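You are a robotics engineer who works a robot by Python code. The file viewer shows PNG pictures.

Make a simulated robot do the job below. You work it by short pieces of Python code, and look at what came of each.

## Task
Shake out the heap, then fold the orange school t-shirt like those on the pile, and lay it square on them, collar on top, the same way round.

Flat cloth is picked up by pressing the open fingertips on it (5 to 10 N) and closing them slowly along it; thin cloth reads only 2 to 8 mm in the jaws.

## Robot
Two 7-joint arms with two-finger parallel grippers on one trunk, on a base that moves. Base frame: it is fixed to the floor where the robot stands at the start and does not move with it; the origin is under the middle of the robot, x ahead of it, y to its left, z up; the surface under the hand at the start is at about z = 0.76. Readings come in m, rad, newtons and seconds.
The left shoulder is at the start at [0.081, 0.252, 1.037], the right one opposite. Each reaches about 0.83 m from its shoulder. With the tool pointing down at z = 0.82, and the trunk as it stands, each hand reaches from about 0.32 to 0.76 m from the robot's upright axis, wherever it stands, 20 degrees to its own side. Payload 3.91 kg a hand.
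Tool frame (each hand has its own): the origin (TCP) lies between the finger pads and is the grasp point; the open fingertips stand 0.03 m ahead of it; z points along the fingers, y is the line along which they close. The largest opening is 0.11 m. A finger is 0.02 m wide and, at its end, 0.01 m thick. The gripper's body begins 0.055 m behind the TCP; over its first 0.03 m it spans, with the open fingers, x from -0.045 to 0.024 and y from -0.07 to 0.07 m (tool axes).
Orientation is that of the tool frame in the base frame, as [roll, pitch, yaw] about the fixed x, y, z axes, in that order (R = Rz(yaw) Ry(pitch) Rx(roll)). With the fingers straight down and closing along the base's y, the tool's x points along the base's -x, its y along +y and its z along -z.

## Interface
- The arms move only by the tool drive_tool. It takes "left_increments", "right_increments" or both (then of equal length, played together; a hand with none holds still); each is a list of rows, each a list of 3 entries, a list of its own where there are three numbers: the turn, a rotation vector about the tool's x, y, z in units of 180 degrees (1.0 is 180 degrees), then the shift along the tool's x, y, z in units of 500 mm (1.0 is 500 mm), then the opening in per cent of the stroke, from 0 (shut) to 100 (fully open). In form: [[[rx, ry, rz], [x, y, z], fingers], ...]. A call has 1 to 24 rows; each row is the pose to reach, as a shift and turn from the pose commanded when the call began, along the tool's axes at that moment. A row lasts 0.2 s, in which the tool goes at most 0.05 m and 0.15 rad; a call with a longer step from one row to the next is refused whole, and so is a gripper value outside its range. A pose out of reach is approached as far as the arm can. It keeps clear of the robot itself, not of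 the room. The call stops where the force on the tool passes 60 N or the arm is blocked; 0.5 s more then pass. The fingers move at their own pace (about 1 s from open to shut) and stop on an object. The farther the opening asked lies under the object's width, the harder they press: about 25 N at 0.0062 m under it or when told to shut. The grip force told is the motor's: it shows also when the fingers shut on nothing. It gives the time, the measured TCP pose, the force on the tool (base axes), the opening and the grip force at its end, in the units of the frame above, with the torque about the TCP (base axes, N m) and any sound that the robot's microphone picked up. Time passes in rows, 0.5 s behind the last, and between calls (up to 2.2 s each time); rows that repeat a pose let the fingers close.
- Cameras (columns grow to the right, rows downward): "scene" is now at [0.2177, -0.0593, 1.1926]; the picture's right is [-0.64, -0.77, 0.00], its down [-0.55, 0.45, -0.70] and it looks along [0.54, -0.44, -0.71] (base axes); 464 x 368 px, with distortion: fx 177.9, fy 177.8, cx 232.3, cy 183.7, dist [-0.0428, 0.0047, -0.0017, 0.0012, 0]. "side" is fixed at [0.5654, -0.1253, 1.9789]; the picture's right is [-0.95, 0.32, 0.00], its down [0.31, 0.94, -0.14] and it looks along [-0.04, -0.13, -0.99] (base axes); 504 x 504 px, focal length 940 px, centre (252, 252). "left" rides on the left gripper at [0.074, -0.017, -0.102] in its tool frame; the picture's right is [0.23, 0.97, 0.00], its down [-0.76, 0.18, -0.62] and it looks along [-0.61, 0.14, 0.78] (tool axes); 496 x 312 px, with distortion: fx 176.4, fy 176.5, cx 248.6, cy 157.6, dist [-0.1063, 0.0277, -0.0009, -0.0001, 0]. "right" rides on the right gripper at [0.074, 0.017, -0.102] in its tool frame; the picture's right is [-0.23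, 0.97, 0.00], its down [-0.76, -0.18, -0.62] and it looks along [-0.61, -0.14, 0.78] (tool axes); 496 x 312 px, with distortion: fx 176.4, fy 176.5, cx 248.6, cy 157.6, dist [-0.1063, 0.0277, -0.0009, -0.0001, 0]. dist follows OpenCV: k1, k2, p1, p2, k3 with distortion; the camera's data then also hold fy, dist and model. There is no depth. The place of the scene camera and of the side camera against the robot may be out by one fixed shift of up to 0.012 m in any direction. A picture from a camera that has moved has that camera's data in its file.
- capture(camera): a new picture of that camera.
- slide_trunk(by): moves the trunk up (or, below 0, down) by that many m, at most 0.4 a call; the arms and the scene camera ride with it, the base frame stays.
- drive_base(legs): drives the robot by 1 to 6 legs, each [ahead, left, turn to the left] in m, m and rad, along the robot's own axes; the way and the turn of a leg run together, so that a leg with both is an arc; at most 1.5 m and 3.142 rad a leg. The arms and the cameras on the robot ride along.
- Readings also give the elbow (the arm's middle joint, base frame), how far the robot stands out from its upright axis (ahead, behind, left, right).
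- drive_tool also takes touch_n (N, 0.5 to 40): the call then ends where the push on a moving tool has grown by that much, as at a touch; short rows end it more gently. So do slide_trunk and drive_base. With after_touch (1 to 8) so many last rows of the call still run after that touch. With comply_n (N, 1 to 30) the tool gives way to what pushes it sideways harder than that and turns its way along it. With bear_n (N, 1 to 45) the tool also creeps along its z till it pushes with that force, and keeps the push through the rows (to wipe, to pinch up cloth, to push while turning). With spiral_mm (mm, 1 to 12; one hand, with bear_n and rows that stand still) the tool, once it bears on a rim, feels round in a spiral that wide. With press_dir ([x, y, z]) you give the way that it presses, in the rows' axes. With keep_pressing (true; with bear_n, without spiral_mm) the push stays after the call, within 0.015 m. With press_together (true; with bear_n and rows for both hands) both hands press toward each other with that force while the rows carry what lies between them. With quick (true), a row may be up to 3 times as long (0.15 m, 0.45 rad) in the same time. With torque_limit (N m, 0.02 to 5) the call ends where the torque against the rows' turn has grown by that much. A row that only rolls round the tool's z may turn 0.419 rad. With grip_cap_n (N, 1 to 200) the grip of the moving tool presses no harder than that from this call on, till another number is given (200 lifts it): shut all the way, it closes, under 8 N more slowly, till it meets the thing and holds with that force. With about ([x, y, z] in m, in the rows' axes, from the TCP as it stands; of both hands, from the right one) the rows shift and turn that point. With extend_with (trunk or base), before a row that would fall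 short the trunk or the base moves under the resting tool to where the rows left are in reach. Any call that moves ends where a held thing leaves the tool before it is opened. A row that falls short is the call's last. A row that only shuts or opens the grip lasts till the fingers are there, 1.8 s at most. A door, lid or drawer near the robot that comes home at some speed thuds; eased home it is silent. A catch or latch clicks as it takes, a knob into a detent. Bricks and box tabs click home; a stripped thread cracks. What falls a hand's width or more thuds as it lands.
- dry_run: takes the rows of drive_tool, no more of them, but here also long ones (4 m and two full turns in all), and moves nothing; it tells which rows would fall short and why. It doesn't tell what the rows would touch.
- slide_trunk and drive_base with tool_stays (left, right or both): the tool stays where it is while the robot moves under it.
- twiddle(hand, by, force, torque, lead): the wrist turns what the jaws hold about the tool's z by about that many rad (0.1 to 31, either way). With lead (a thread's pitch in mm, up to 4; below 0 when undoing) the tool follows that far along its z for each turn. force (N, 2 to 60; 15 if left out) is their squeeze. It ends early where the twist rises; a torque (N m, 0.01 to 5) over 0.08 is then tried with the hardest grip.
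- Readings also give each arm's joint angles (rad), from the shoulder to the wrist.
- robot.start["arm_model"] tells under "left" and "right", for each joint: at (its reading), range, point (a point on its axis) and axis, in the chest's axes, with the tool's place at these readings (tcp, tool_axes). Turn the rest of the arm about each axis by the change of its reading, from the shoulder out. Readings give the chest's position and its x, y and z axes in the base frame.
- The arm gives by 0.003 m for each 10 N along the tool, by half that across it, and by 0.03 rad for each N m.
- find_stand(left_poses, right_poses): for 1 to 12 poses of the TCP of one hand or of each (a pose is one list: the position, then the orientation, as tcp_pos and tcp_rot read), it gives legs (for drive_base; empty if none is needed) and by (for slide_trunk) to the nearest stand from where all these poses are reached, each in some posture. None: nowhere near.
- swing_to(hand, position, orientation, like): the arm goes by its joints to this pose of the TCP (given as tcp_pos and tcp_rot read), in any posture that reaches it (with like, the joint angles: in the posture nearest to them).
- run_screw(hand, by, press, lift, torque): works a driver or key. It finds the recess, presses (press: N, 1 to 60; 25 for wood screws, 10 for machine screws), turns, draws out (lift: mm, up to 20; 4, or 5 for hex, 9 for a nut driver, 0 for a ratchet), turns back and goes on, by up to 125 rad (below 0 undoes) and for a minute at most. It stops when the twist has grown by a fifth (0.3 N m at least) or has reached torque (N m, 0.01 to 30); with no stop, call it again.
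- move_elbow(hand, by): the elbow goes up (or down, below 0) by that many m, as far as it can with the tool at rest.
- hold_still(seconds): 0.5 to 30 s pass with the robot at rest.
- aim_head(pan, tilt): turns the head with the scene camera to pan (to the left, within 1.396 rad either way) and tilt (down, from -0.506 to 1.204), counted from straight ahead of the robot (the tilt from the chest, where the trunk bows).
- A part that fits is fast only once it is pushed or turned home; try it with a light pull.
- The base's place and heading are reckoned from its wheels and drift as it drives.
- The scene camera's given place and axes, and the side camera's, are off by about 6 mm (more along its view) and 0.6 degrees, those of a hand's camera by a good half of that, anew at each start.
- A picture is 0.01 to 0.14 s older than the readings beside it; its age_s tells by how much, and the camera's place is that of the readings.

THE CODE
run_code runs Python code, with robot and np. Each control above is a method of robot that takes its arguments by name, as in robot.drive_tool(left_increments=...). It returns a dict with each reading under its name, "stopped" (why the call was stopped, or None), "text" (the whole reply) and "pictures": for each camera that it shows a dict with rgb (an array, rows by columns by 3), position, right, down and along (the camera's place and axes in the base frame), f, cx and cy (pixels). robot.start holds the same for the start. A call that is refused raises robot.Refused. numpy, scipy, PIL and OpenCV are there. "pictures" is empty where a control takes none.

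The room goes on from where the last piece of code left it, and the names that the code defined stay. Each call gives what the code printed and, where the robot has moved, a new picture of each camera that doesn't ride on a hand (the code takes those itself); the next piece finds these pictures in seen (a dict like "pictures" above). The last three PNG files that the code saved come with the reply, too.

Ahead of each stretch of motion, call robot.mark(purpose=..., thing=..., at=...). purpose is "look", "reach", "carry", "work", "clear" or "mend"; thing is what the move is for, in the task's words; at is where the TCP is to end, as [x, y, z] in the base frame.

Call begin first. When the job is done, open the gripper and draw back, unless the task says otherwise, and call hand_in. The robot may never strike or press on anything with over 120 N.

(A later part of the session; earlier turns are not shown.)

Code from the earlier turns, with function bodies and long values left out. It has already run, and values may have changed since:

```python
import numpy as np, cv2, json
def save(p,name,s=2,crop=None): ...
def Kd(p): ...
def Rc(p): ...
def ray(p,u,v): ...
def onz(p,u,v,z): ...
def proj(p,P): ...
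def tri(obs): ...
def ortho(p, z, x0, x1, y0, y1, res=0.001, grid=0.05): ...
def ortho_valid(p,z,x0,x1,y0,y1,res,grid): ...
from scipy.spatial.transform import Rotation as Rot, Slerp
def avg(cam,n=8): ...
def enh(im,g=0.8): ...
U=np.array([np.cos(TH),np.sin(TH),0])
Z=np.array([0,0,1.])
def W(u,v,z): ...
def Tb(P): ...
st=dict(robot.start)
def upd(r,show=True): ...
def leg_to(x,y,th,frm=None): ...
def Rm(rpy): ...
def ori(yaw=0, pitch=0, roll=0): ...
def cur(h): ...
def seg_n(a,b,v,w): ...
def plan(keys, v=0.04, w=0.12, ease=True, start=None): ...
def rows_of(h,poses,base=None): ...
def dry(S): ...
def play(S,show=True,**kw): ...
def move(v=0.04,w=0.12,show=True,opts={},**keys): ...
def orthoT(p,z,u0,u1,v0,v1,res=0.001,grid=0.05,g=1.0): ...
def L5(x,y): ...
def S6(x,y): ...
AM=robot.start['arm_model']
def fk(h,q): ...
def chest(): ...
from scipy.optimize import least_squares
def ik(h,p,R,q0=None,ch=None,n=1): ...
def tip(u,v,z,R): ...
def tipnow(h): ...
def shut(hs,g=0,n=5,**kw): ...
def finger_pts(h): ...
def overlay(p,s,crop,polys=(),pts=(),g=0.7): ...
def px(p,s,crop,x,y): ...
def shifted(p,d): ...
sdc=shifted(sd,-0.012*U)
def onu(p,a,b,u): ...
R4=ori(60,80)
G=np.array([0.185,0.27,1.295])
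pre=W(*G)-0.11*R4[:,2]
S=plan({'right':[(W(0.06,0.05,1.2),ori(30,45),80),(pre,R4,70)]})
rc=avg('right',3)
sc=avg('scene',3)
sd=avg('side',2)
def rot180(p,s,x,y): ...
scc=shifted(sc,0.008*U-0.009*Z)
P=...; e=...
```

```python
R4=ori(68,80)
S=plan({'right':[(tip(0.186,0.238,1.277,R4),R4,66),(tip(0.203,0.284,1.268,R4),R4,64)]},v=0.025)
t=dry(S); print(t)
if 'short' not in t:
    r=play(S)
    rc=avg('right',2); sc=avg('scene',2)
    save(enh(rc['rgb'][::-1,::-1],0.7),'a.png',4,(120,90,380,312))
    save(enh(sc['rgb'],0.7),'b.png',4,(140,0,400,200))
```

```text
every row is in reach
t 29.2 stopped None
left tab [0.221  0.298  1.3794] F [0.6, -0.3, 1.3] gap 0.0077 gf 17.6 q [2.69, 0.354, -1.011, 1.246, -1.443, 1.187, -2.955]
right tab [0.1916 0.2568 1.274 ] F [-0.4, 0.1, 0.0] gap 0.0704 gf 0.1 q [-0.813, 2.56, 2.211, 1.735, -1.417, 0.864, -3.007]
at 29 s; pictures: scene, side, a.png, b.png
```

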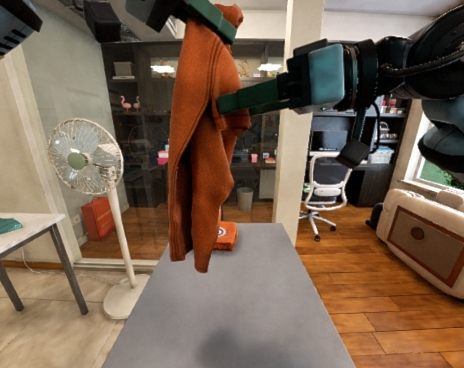

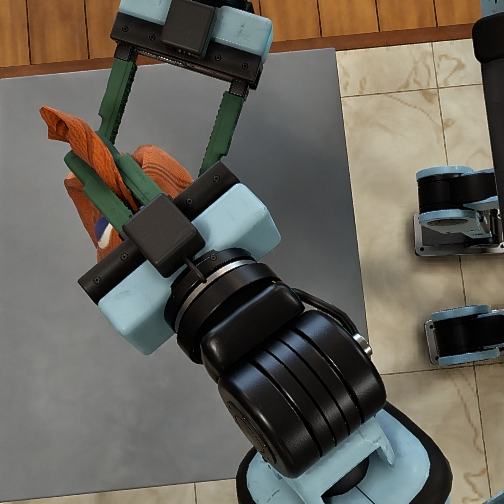

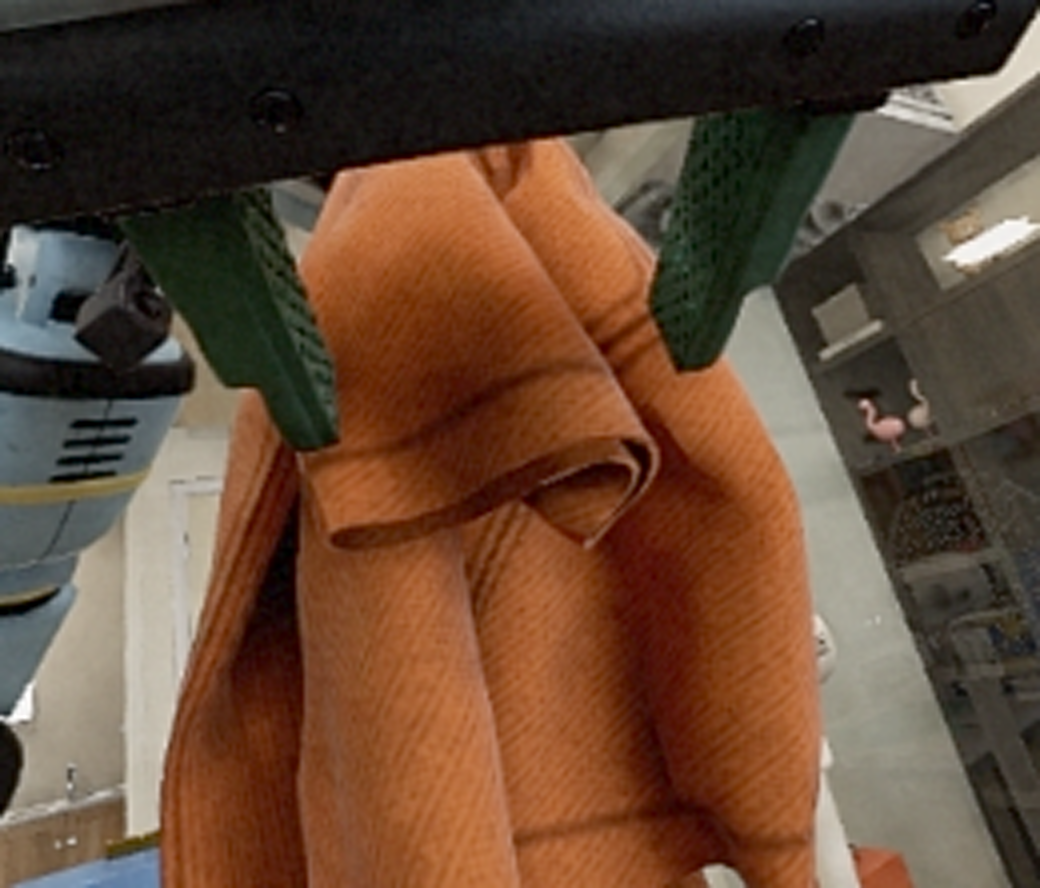

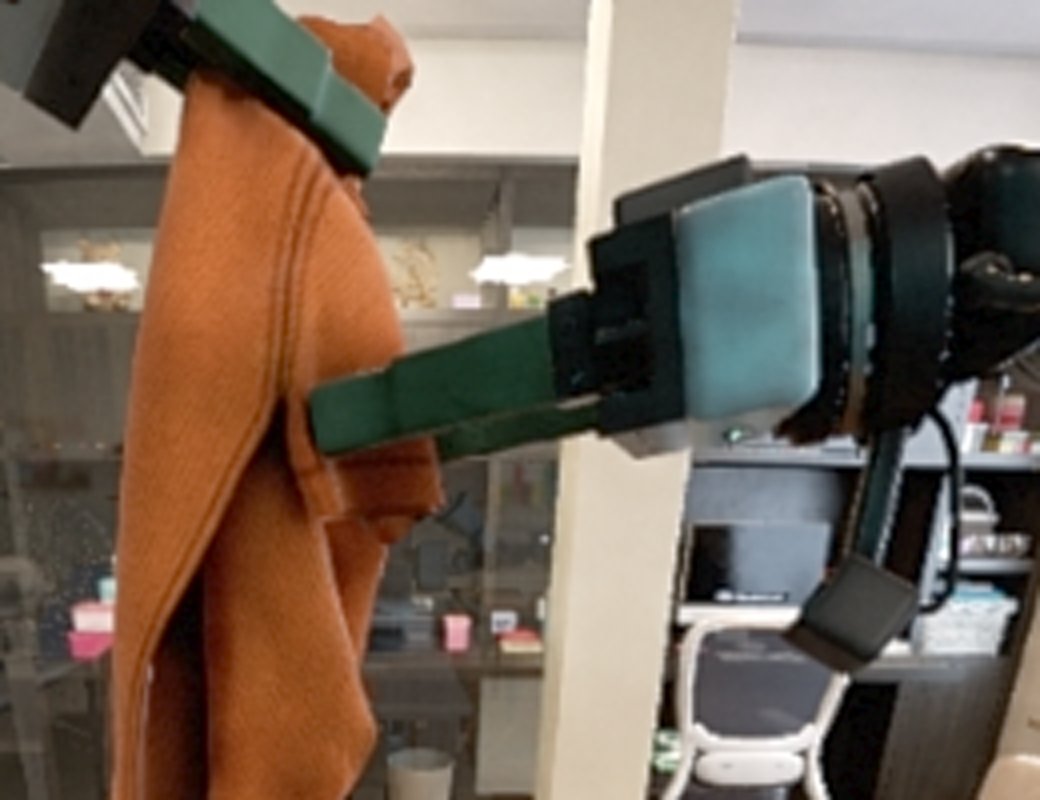

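```python
r=shut(['right'],n=2)
rc=avg('right',2); sc=avg('scene',2)
save(enh(rc['rgb'][::-1,::-1],0.7),'a.png',4,(120,90,380,312))
save(enh(sc['rgb'],0.7),'b.png',4,(140,0,400,290))
```

```text
t 35.0 stopped None
left tab [0.2208 0.2978 1.3796] F [0.7, -0.4, 1.3] gap 0.0077 gf 17.6 q [2.69, 0.353, -1.011, 1.246, -1.443, 1.187, -2.955]
right tab [0.1917 0.2574 1.2741] F [-0.4, 0.2, 0.0] gap 0.0043 gf 8.8 q [-0.813, 2.56, 2.211, 1.733, -1.417, 0.864, -3.007]
at 35 s; pictures: scene, side, a.png, b.png
```

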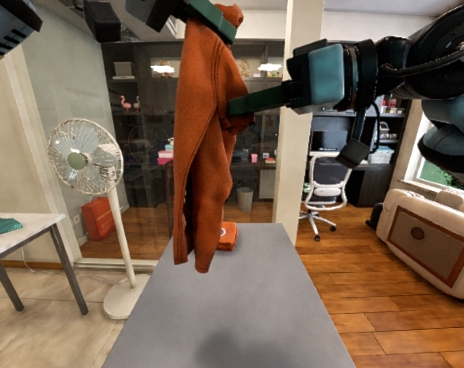

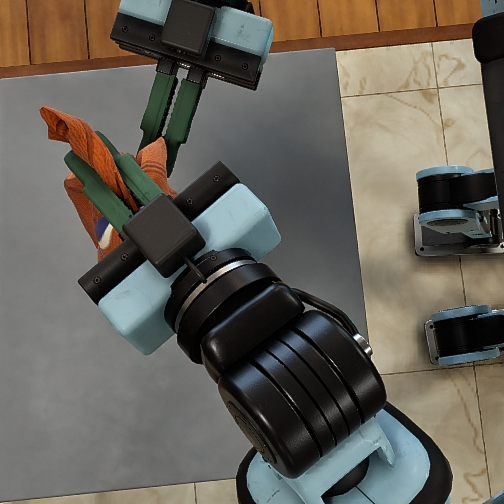

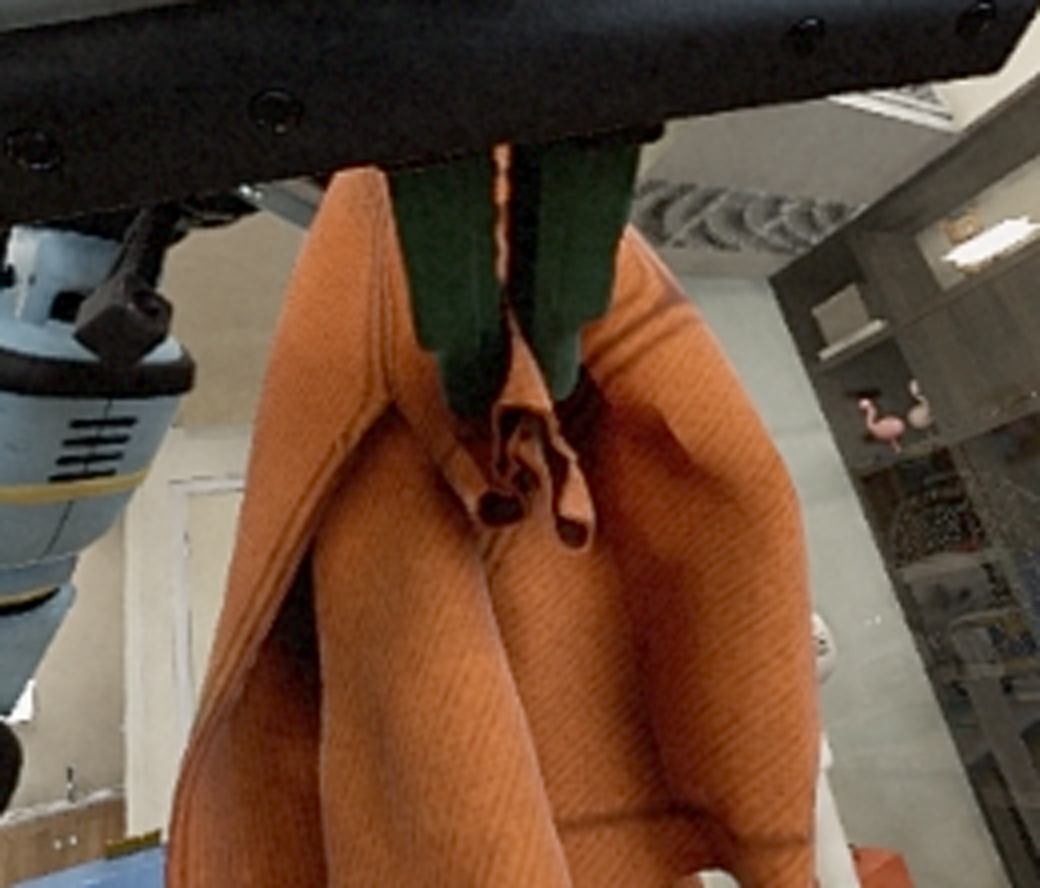

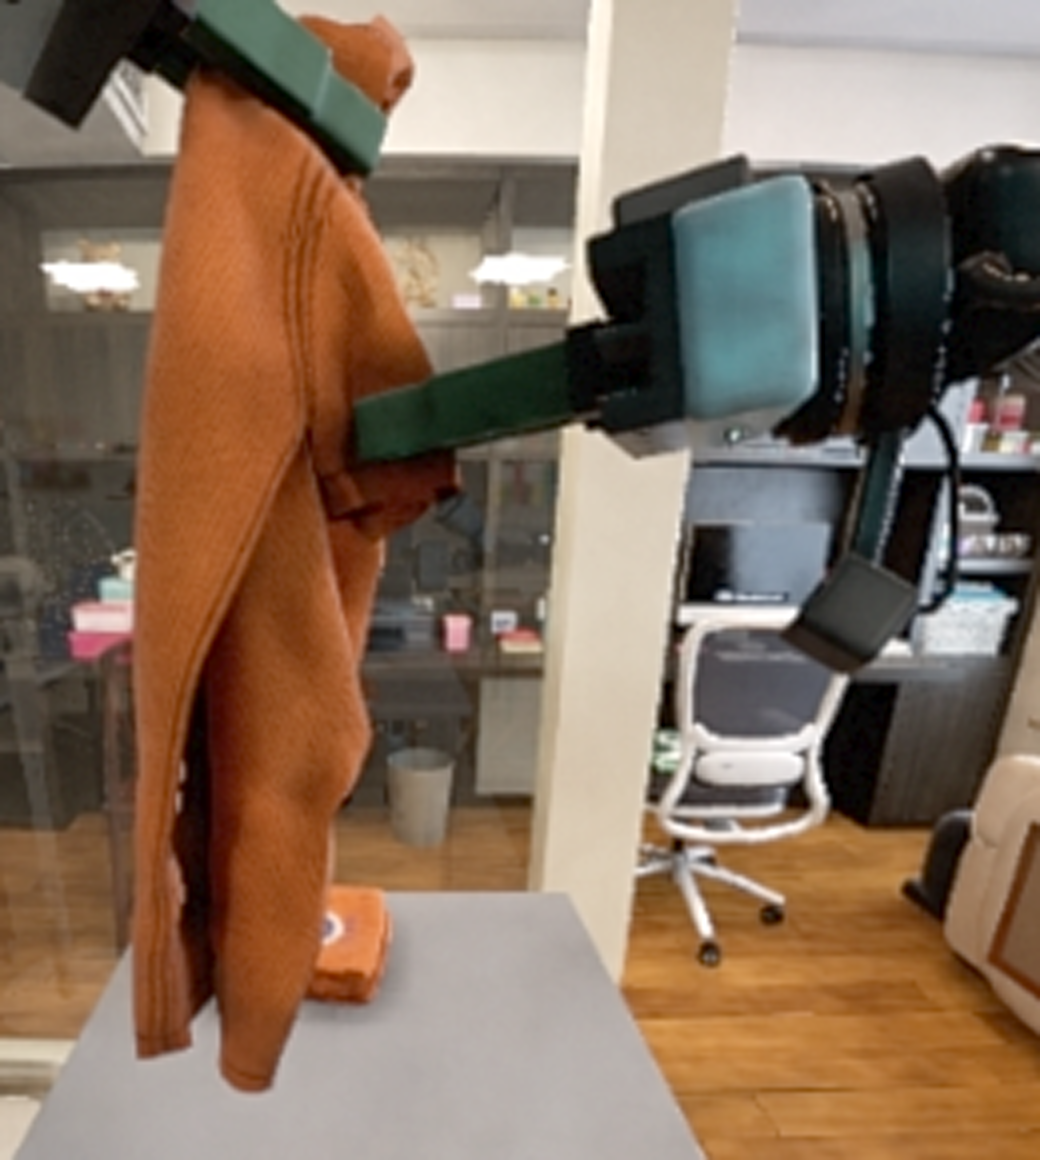

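```python
rc=avg('right',6); lc=avg('left',6); sd=avg('side',6)
save(enh(rc['rgb'][::-1,::-1],0.6),'a.png',6,(140,110,340,312))
save(enh(lc['rgb'][::-1,::-1],0.6),'b.png',4,(100,100,350,312))
save(enh(sd['rgb'],0.6),'c.png',6,(25,95,225,275))
```

```text
at 35 s; pictures: a.png, b.png, c.png
```

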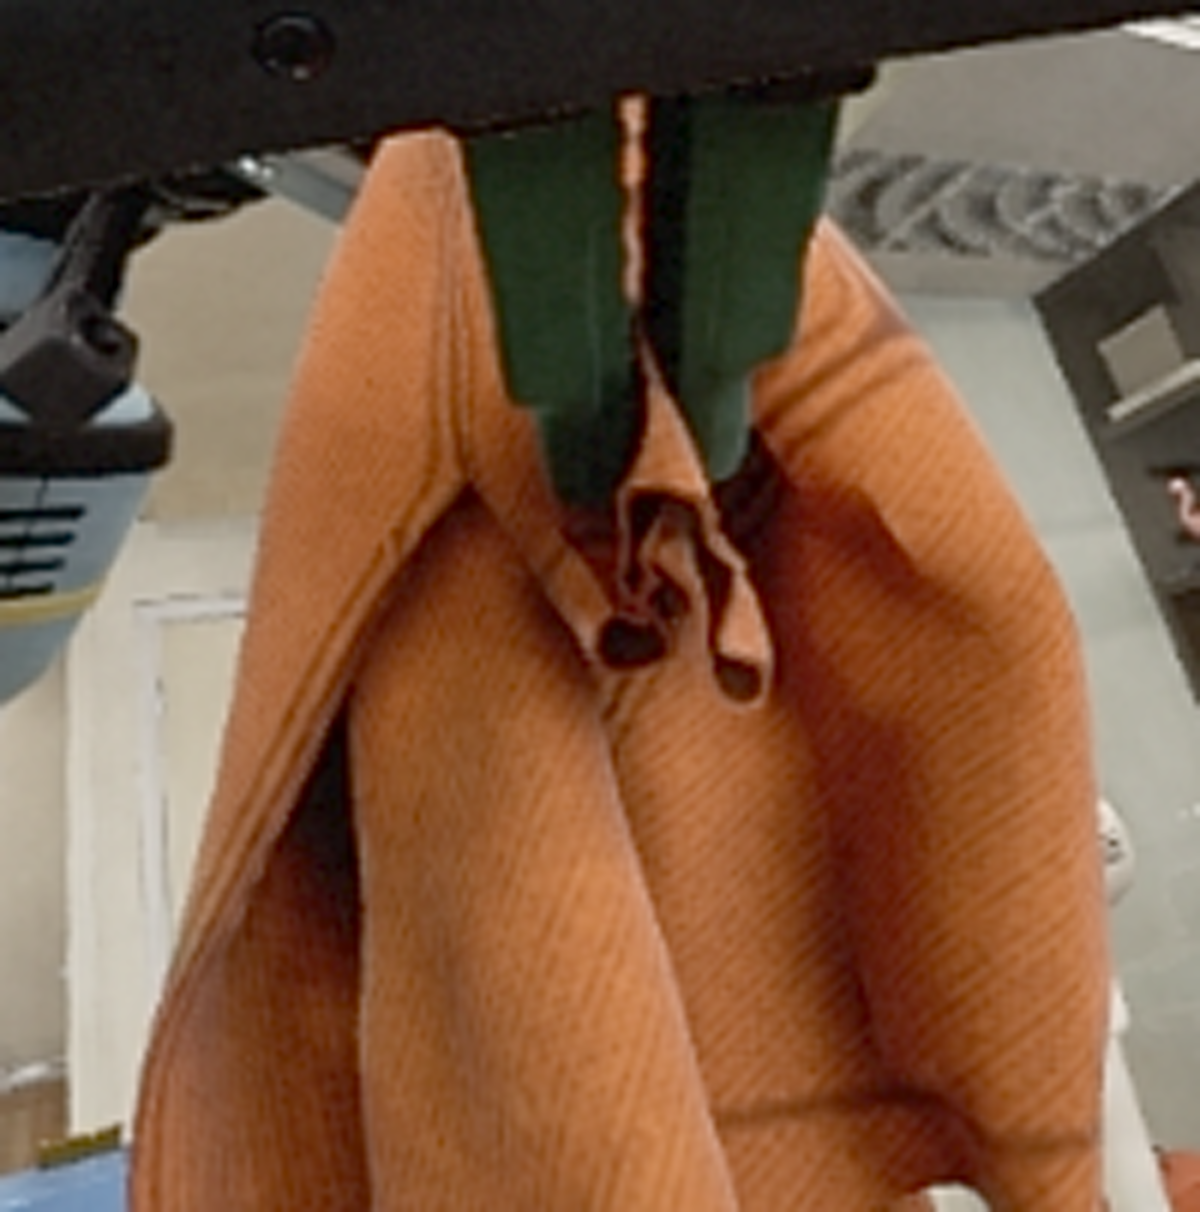

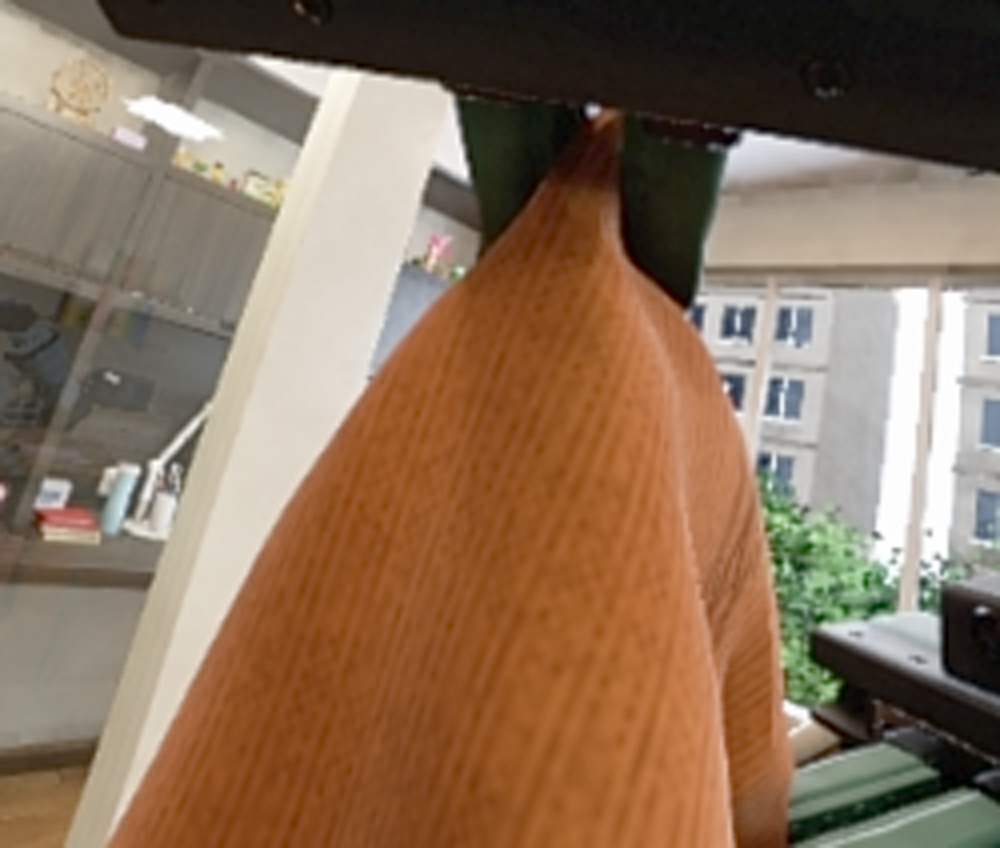

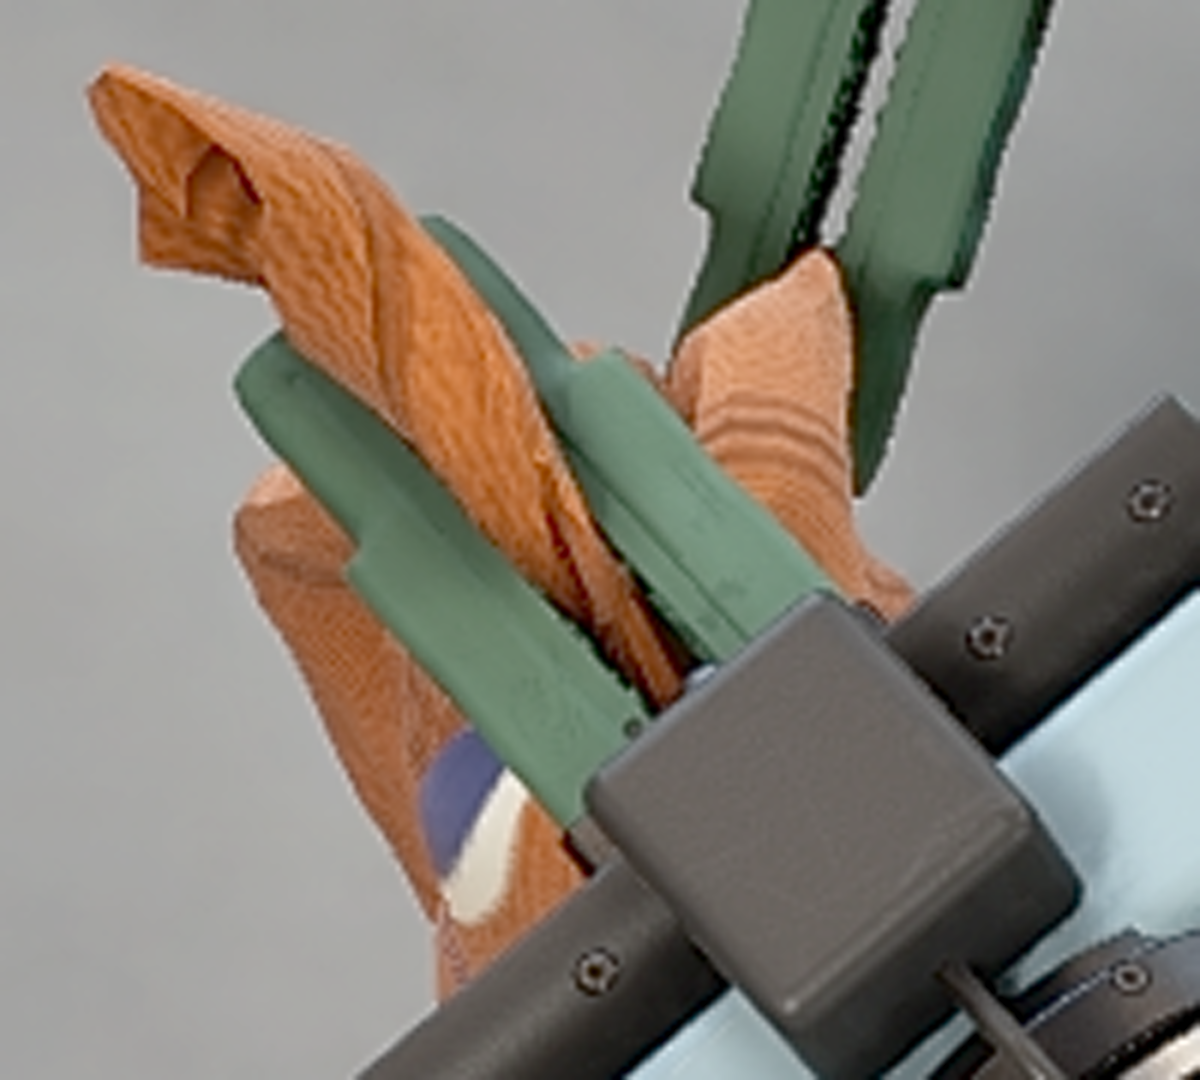

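```python
pl,Rl=cur('left'); pr,Rr=cur('right')
for Rr2,nm in [(ori(55,65),'55,65'),(ori(45,50),'45,50'),(ori(40,60),'40,60')]:
    S=plan({'left':[(pl-0.07*Rl[:,2]+0.01*Z,Rl,70),(W(0.14,0.44,1.28),ori(-45,65),70),(W(0.10,0.45,1.10),ori(-40,60),70)],
        'right':[(pr,Rr,0),(W(0.19,0.235,1.31),ori(60,72),0),(W(0.19,0.22,1.36),Rr2,0)]})
    print(nm,len(S['left']),dry(S))
```

```text
55,65 12 right hand would fall short: row 12 (row 12: joint 2, 7 at its end (1 is at the shoulder); short by 0.005 m and 0.017 rad; another posture of the arm reaches the last pose; with extend_with the robot looks for a place from which the rows are in reach)
45,50 12 right hand would fall short: row 10, 11, 12 (row 10: joint 2, 7 at its end (1 is at the shoulder); short by 0.013 m and 0.122 rad; another posture of the arm reaches the last pose; with extend_with the robot looks for a place from which the rows are in reach)
40,60 12 right hand would fall short: row 11, 12 (row 11: joint 2 at its end (1 is at the shoulder); short by 0.014 m and 0.105 rad; another posture of the arm reaches the last pose; with extend_with the robot looks for a place from which the rows are in reach)
at 35 s; pictures: scene, side
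```

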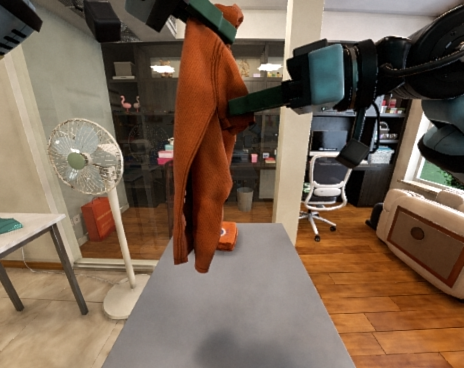

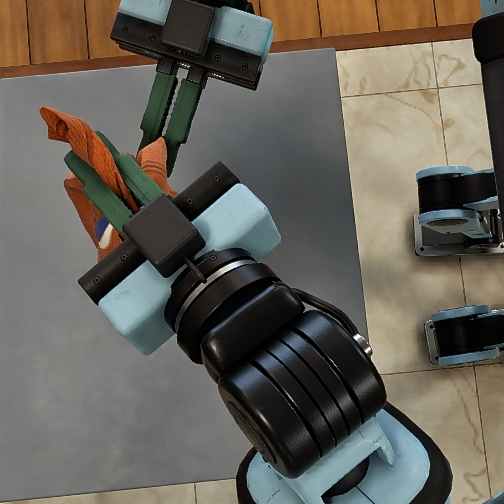

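```python
def ik(h,p,R,q0=None,ch=None,n=1,lim=None,mg=0.02):
    c,Rch=ch if ch is not None else chest(); pl=Rch.T@(p-c); Rl=Rch.T@R
    lo,hi=np.array(AM[h]['range']).T; lo=lo+mg; hi=hi-mg; lo[1]=-0.15; lo[3]=0.3
    if lim:
        for j,(a,b) in lim.items(): lo[j]=max(lo[j],a); hi[j]=min(hi[j],b)
    q0=np.array(st[h+'_joint angles'] if q0 is None else q0); best=None
    for i in range(n):
        qi=np.clip(q0,lo+1e-3,hi-1e-3) if i==0 else np.random.uniform(lo,hi)
        def f(q):
            a,b,_=fk(h,q); return np.r_[a-pl,0.2*Rot.from_matrix(Rl.T@b).as_rotvec(),0.001*(q-qi)]
        s=least_squares(f,qi,bounds=(lo,hi),max_nfev=60); e=np.linalg.norm(s.fun[:6])
        if best is None or e<best[0]: best=(round(e,4),s.x.round(2))
        if e<1e-3: break
    return best
q=None
for p,R in [((0.17,0.20,1.36),(60,72)),((0.17,0.08,1.28),(45,70)),((0.3,0.08,1.25),(35,70)),((0.42,0.08,1.15),(30,75)),((0.3,0.08,1.0),(30,60)),((0.18,0.08,0.9),(30,45)),((0.08,0.08,0.8),(30,30))]:
    e,q=ik('right',W(*p),ori(*R),q); print(p,R,e,q)
for p,R in [((0.17,0.20,1.36),(60,72)),((0.15,0.17,1.36),(60,70)),((0.17,0.20,1.34),(60,75))]:
    S=plan({'right':[(W(0.19,0.235,1.31),ori(63,77),0),(W(*p),ori(*R),0)]}); print(dry(S))
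```

```text
(0.17, 0.2, 1.36) (60, 72) 0.0 [-0.53  2.55  2.2   1.53 -1.31  1.17 -2.96]
(0.17, 0.08, 1.28) (45, 70) 0.0 [-0.64  2.16  2.18  1.86 -1.4   1.16 -2.83]
(0.3, 0.08, 1.25) (35, 70) 0.0 [-0.7   2.33  2.04  1.59 -1.64  1.05 -2.86]
(0.42, 0.08, 1.15) (30, 75) 0.0 [-0.91  2.45  1.96  1.36 -1.82  0.72 -2.94]
(0.3, 0.08, 1.0) (30, 60) 0.0 [-1.09  2.17  1.88  1.94 -2.05  0.86 -2.57]
(0.18, 0.08, 0.9) (30, 45) 0.0 [-1.13  2.01  1.73  2.31 -2.13  1.03 -2.35]
(0.08, 0.08, 0.8) (30, 30) 0.0037 [-1.13  2.    1.42  2.49 -2.25  1.13 -2.17]
every row is in reach
every row is in reach
every row is in reach
at 35 s; pictures: scene, side
```

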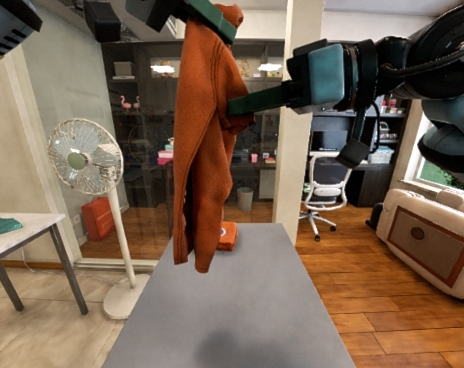

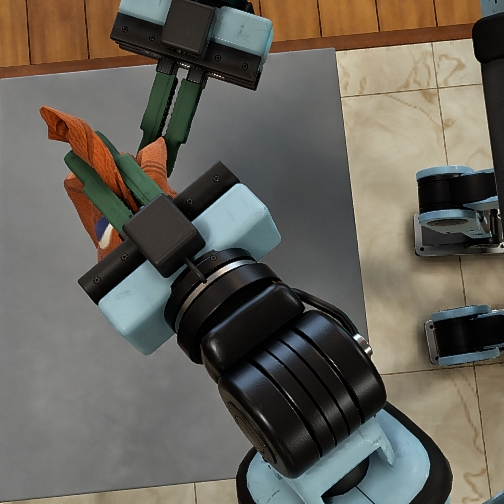

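```python
pl,Rl=cur('left'); pr,Rr=cur('right')
robot.mark(purpose='work',thing='shake out the heap: let the shirt fall open from one sleeve',at=list(W(0.17,0.20,1.36)))
r=shut(['left'],g=60,n=2,show=False)
S=plan({'left':[(pl-0.07*Rl[:,2]+0.01*Z,Rl,65),(W(0.13,0.44,1.28),ori(-45,65),70),(W(0.09,0.43,1.08),ori(-45,60),70)],
        'right':[(pr,Rr,0),(W(0.19,0.235,1.31),ori(63,77),0),(W(0.17,0.20,1.36),ori(60,72),0)]})
t=dry(S); print(t)
if 'short' not in t: r=play(S)
sc=avg('scene',4); lc=avg('left',3); rc=avg('right',2)
save(enh(sc['rgb'],0.7),'a.png',4,(140,0,400,340)); save(enh(lc['rgb'][::-1,::-1],0.7),'b.png',3)
```

```text
every row is in reach
t 39.3 stopped None
left tab [0.09   0.4302 1.0797] F [0.8, -0.2, 1.7] gap 0.0772 gf 0.0 q [2.225, 1.154, -1.031, 2.494, -1.698, 1.054, -2.423]
right tab [0.1703 0.1996 1.3599] F [-0.4, 0.3, -0.7] gap 0.0043 gf 8.6 q [-0.426, 2.492, 2.028, 1.532, -1.185, 1.063, -3.0]
at 40 s; pictures: scene, side, a.png, b.png
```

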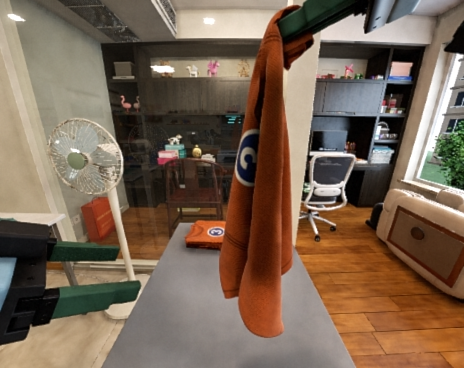

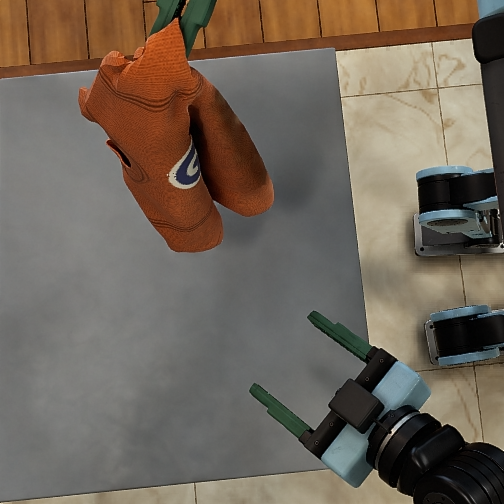

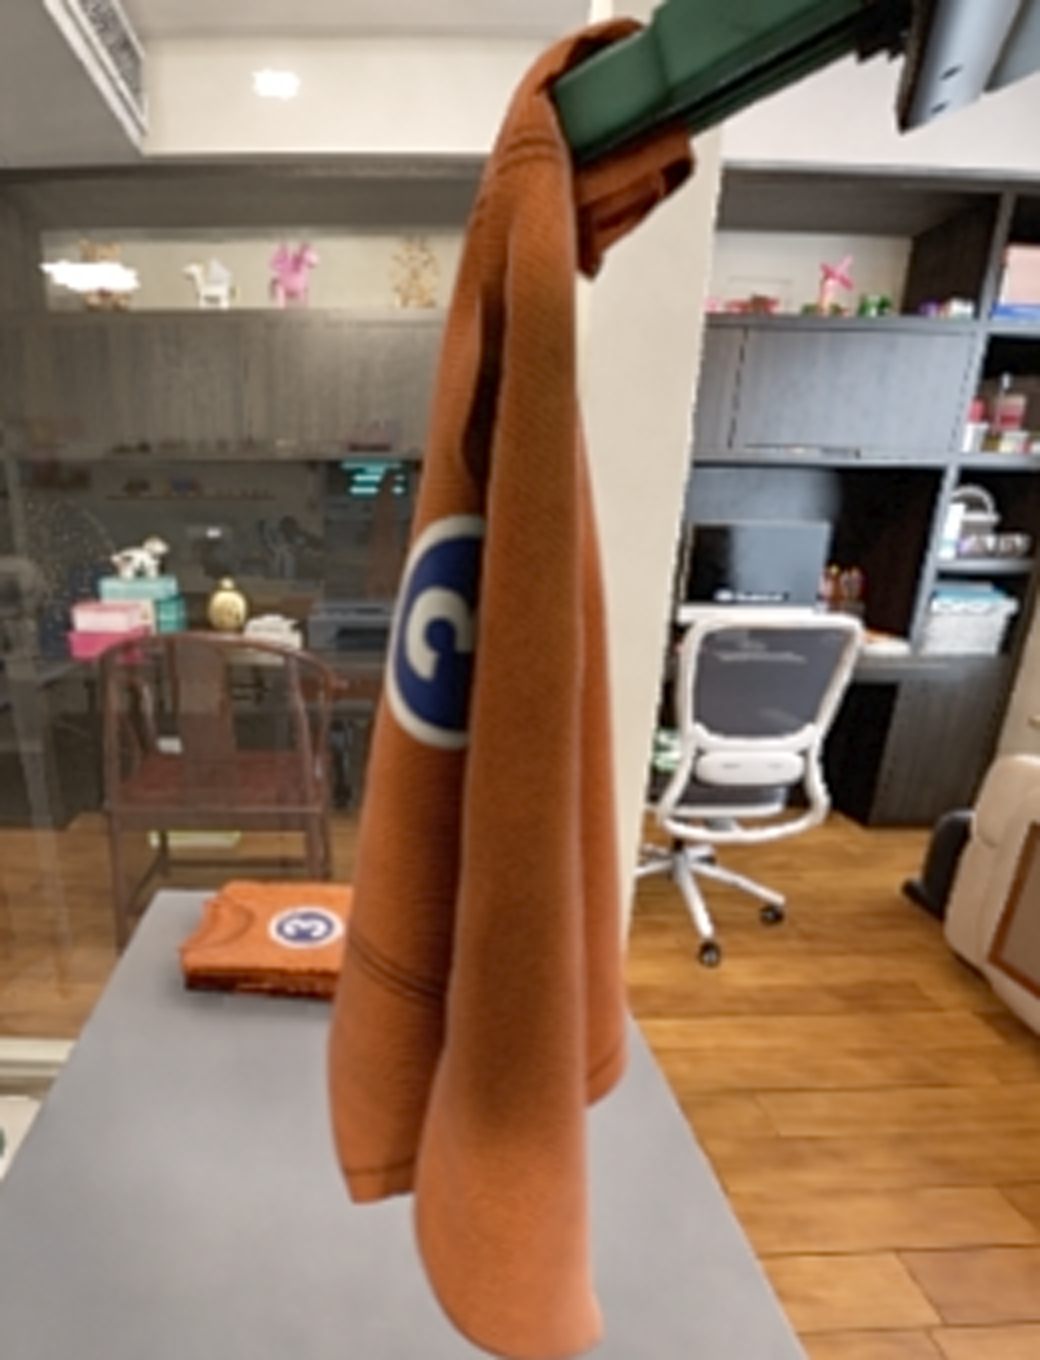

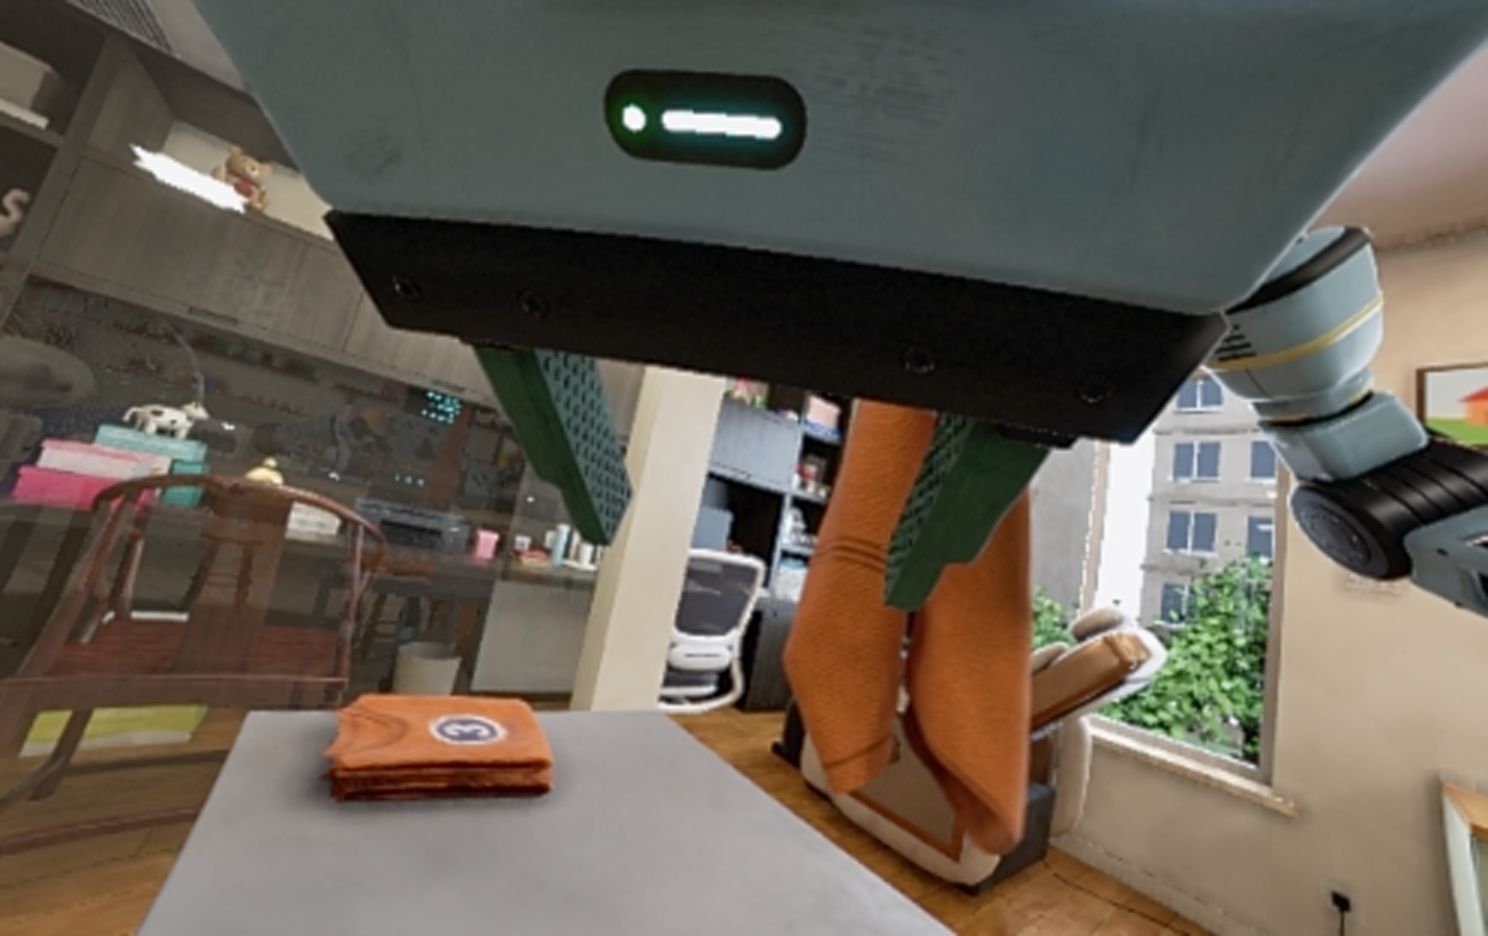

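```python
sc=avg('scene',8); lc=avg('left',8); sd=avg('side',4)
PILE1=dict(sc=sc,lc=lc)
save(enh(sc['rgb'],0.65),'a.png',8,(175,195,305,345)); save(enh(lc['rgb'][::-1,::-1],0.65),'b.png',7,(230,125,370,305))
save(enh(sd['rgb'],0.65),'c.png',5,(60,10,290,265))
```

```text
at 42 s; pictures: a.png, b.png, c.png
```

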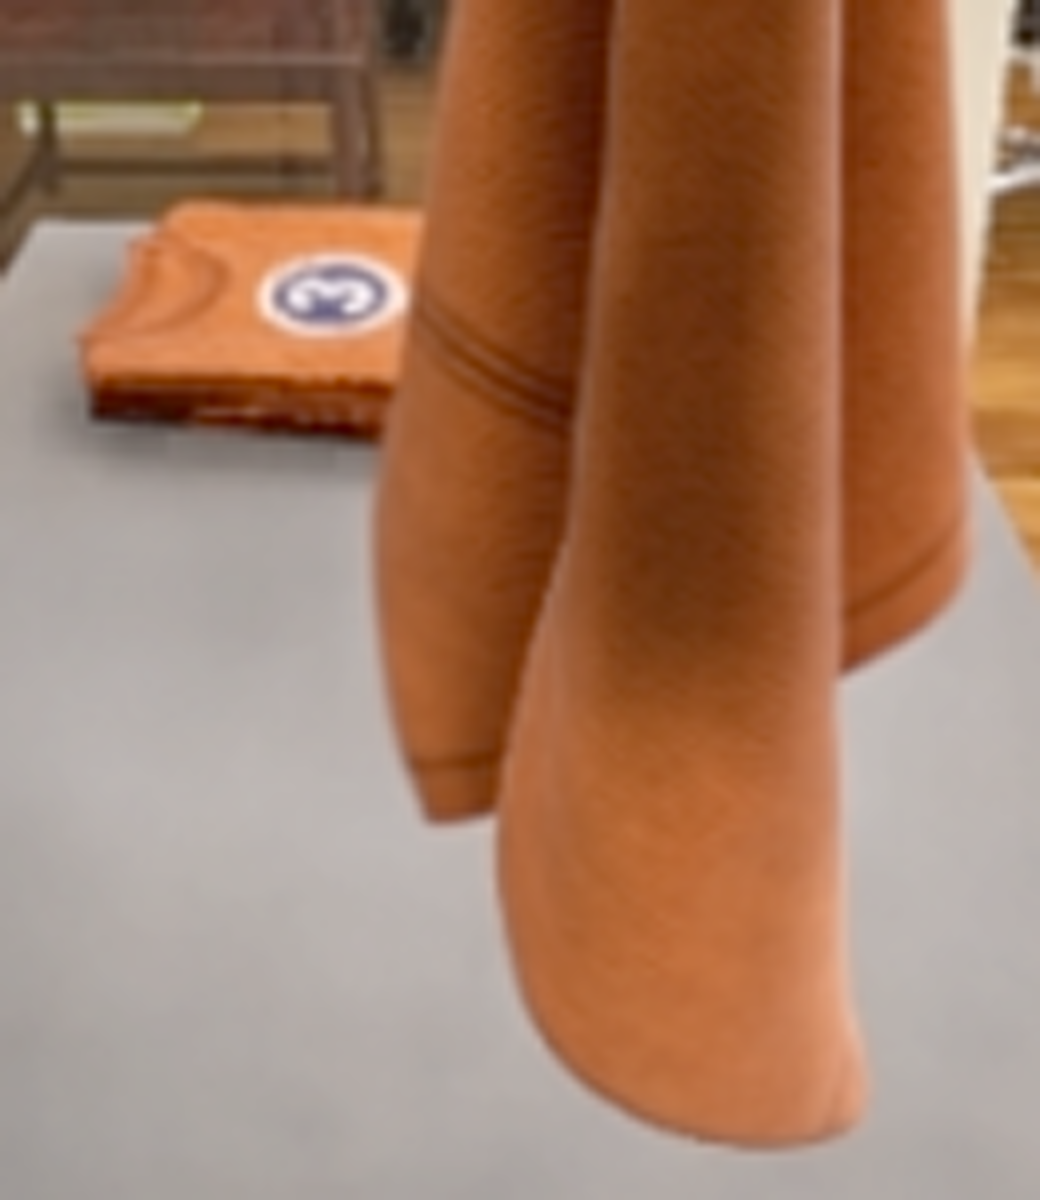

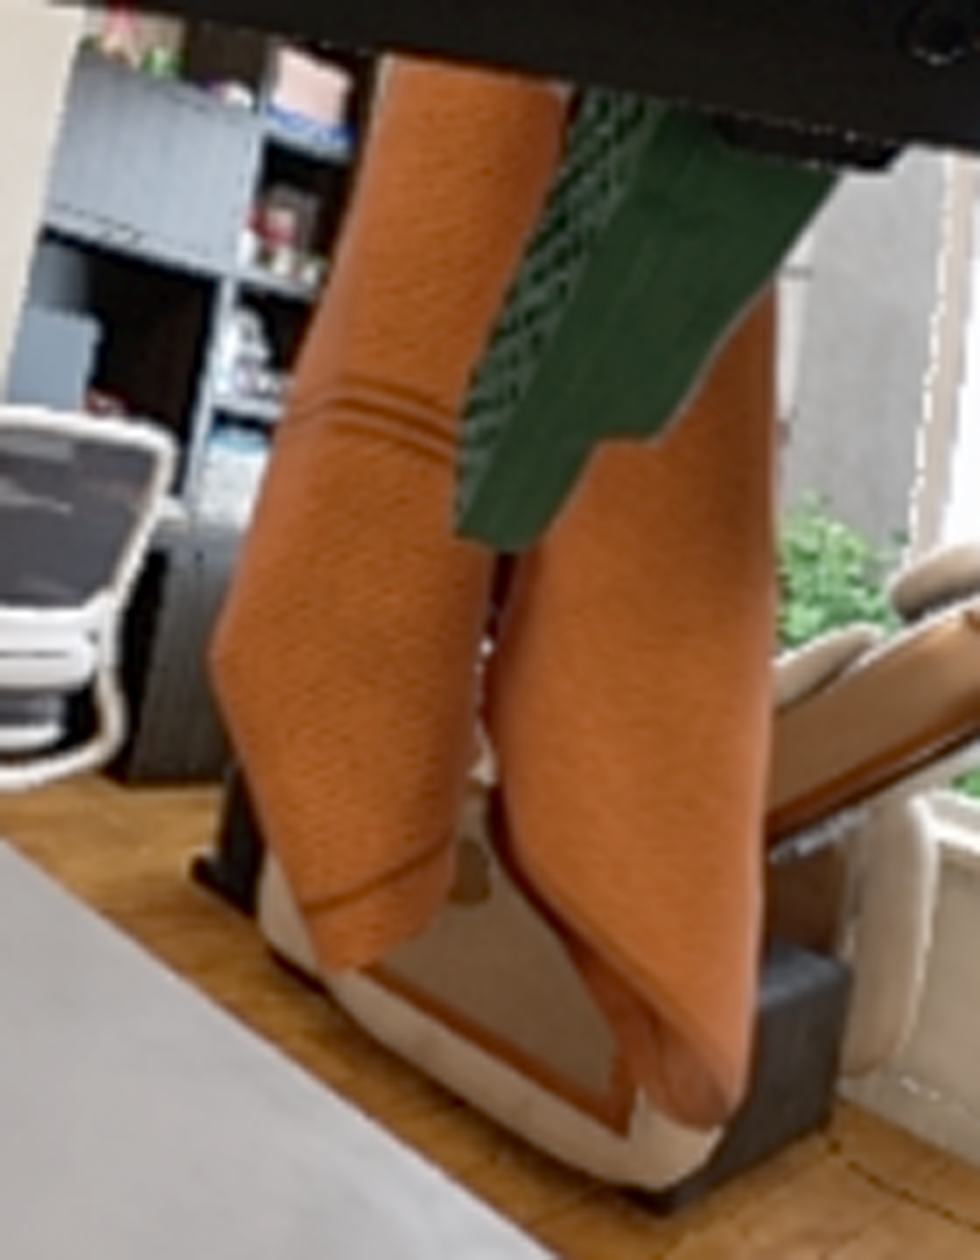

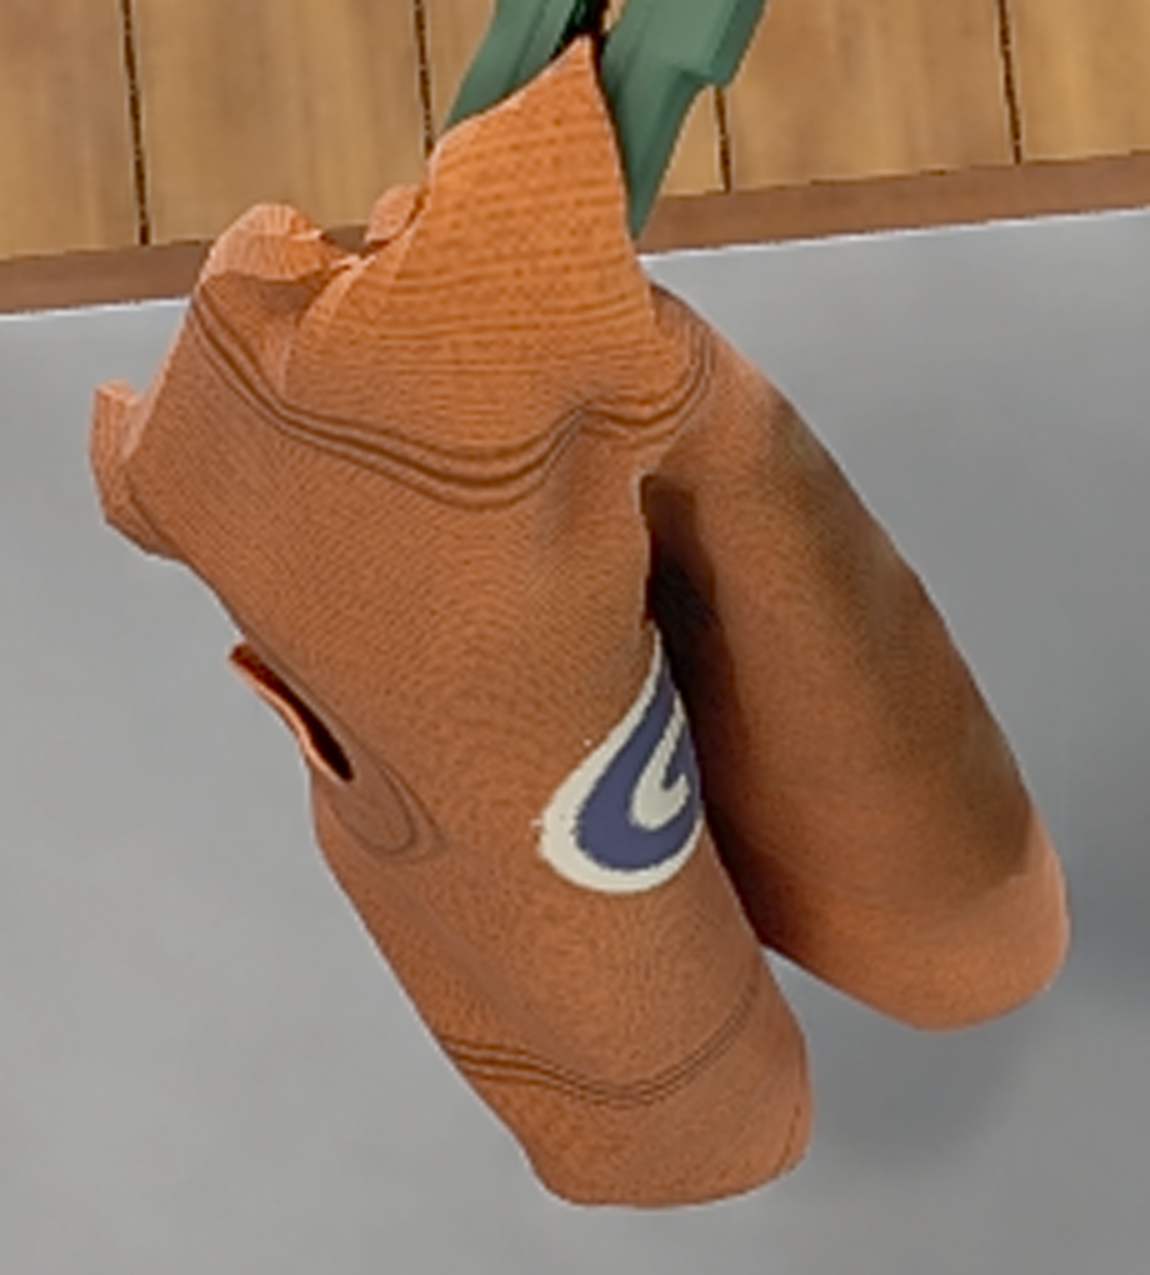

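```python
def rotpx(p,s,crop,x,y):
    H,Wd=p['rgb'].shape[:2]; return (p,Wd-1-(crop[0]+(x+.5)/s-.5),H-1-(crop[1]+(y+.5)/s-.5))
scc=shifted(sc,0.002*U-0.008*Z); sdc=shifted(sd,-0.012*U)
for nm,a,b in [('cuff',(335,972),(432,822)),('stitch',(305,910),(412,765)),('kink',(212,655),(377,500)),('seam',(285,420),(418,310)),('hemcorner',(735,1110),(865,1100))]:
    P,e=tri([rotpx(lc,7,(230,125),*a),px(scc,8,(175,195),*b)]); print(nm,Tb(P),e)
for xy,z in [((445,1050),1.04),((620,1090),1.03),((750,990),1.02),((560,1195),0.99),((700,1200),0.97),((810,1130),0.95)]:
    print(xy,Tb(onz(*px(sdc,5,(60,10),*xy),z)))
```

```text
cuff [0.1578 0.2865 0.9544] [array([1.4, 2.3]), array([0.5, 2.3])]
stitch [0.1645 0.291  0.9645] [array([1.1, 1.8]), array([0.4, 1.8])]
kink [0.1978 0.2993 1.0088] [array([0.8, 1.4]), array([0.5, 1.3])]
seam [0.1959 0.29   1.0633] [array([0.1, 0.1]), array([0.1, 0.1])]
hemcorner [0.1087 0.2026 0.9354] [array([3. , 3.7]), array([1.1, 4.9])]
(445, 1050) [0.2307 0.2637 1.04  ]
(620, 1090) [0.1967 0.2734 1.03  ]
(750, 990) [0.1687 0.2532 1.02  ]
(560, 1195) [0.2136 0.2878 0.99  ]
(700, 1200) [0.1849 0.2887 0.97  ]
(810, 1130) [0.1601 0.2724 0.95  ]
at 42 s; pictures: none, as the robot has not moved
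```

```python
for R5,nm in ((ori(-75,65),'a'),(ori(-65,65),'b')):
    S=plan({'left':[(tip(0.178,0.345,1.035,R5),R5,78),(tip(0.192,0.262,0.995,R5),R5,78)]},v=0.03)
    t=dry(S); print(nm,t)
    if 'short' not in t: break
if 'short' not in t:
    robot.mark(purpose='reach',thing='second sleeve of the t-shirt',at=list(tip(0.192,0.262,0.995,R5)))
    r=play(S)
    lc=avg('left',2); sc=avg('scene',2)
    save(enh(lc['rgb'][::-1,::-1],0.7),'a.png',4,(120,90,380,312))
    save(enh(sc['rgb'],0.7),'b.png',4,(100,150,340,360))
```

```text
a left hand would fall short: row 4, 5, 6, 7, 8, 9 (row 4: joint 7 at its end (1 is at the shoulder); short by 0.009 m and 0.052 rad; another posture of the arm reaches the last pose; with extend_with the robot looks for a place from which the rows are in reach)
b every row is in reach
t 46.6 stopped None
left tab [0.1801 0.2866 1.0087] F [0.6, -0.5, 1.6] gap 0.0857 gf 0.0 q [1.998, 0.703, -1.216, 2.103, -1.881, 0.756, -2.791]
right tab [0.17   0.2    1.3594] F [-0.4, 0.3, -0.7] gap 0.0043 gf 8.2 q [-0.426, 2.491, 2.028, 1.536, -1.187, 1.061, -3.0]
at 47 s; pictures: scene, side, a.png, b.png
```

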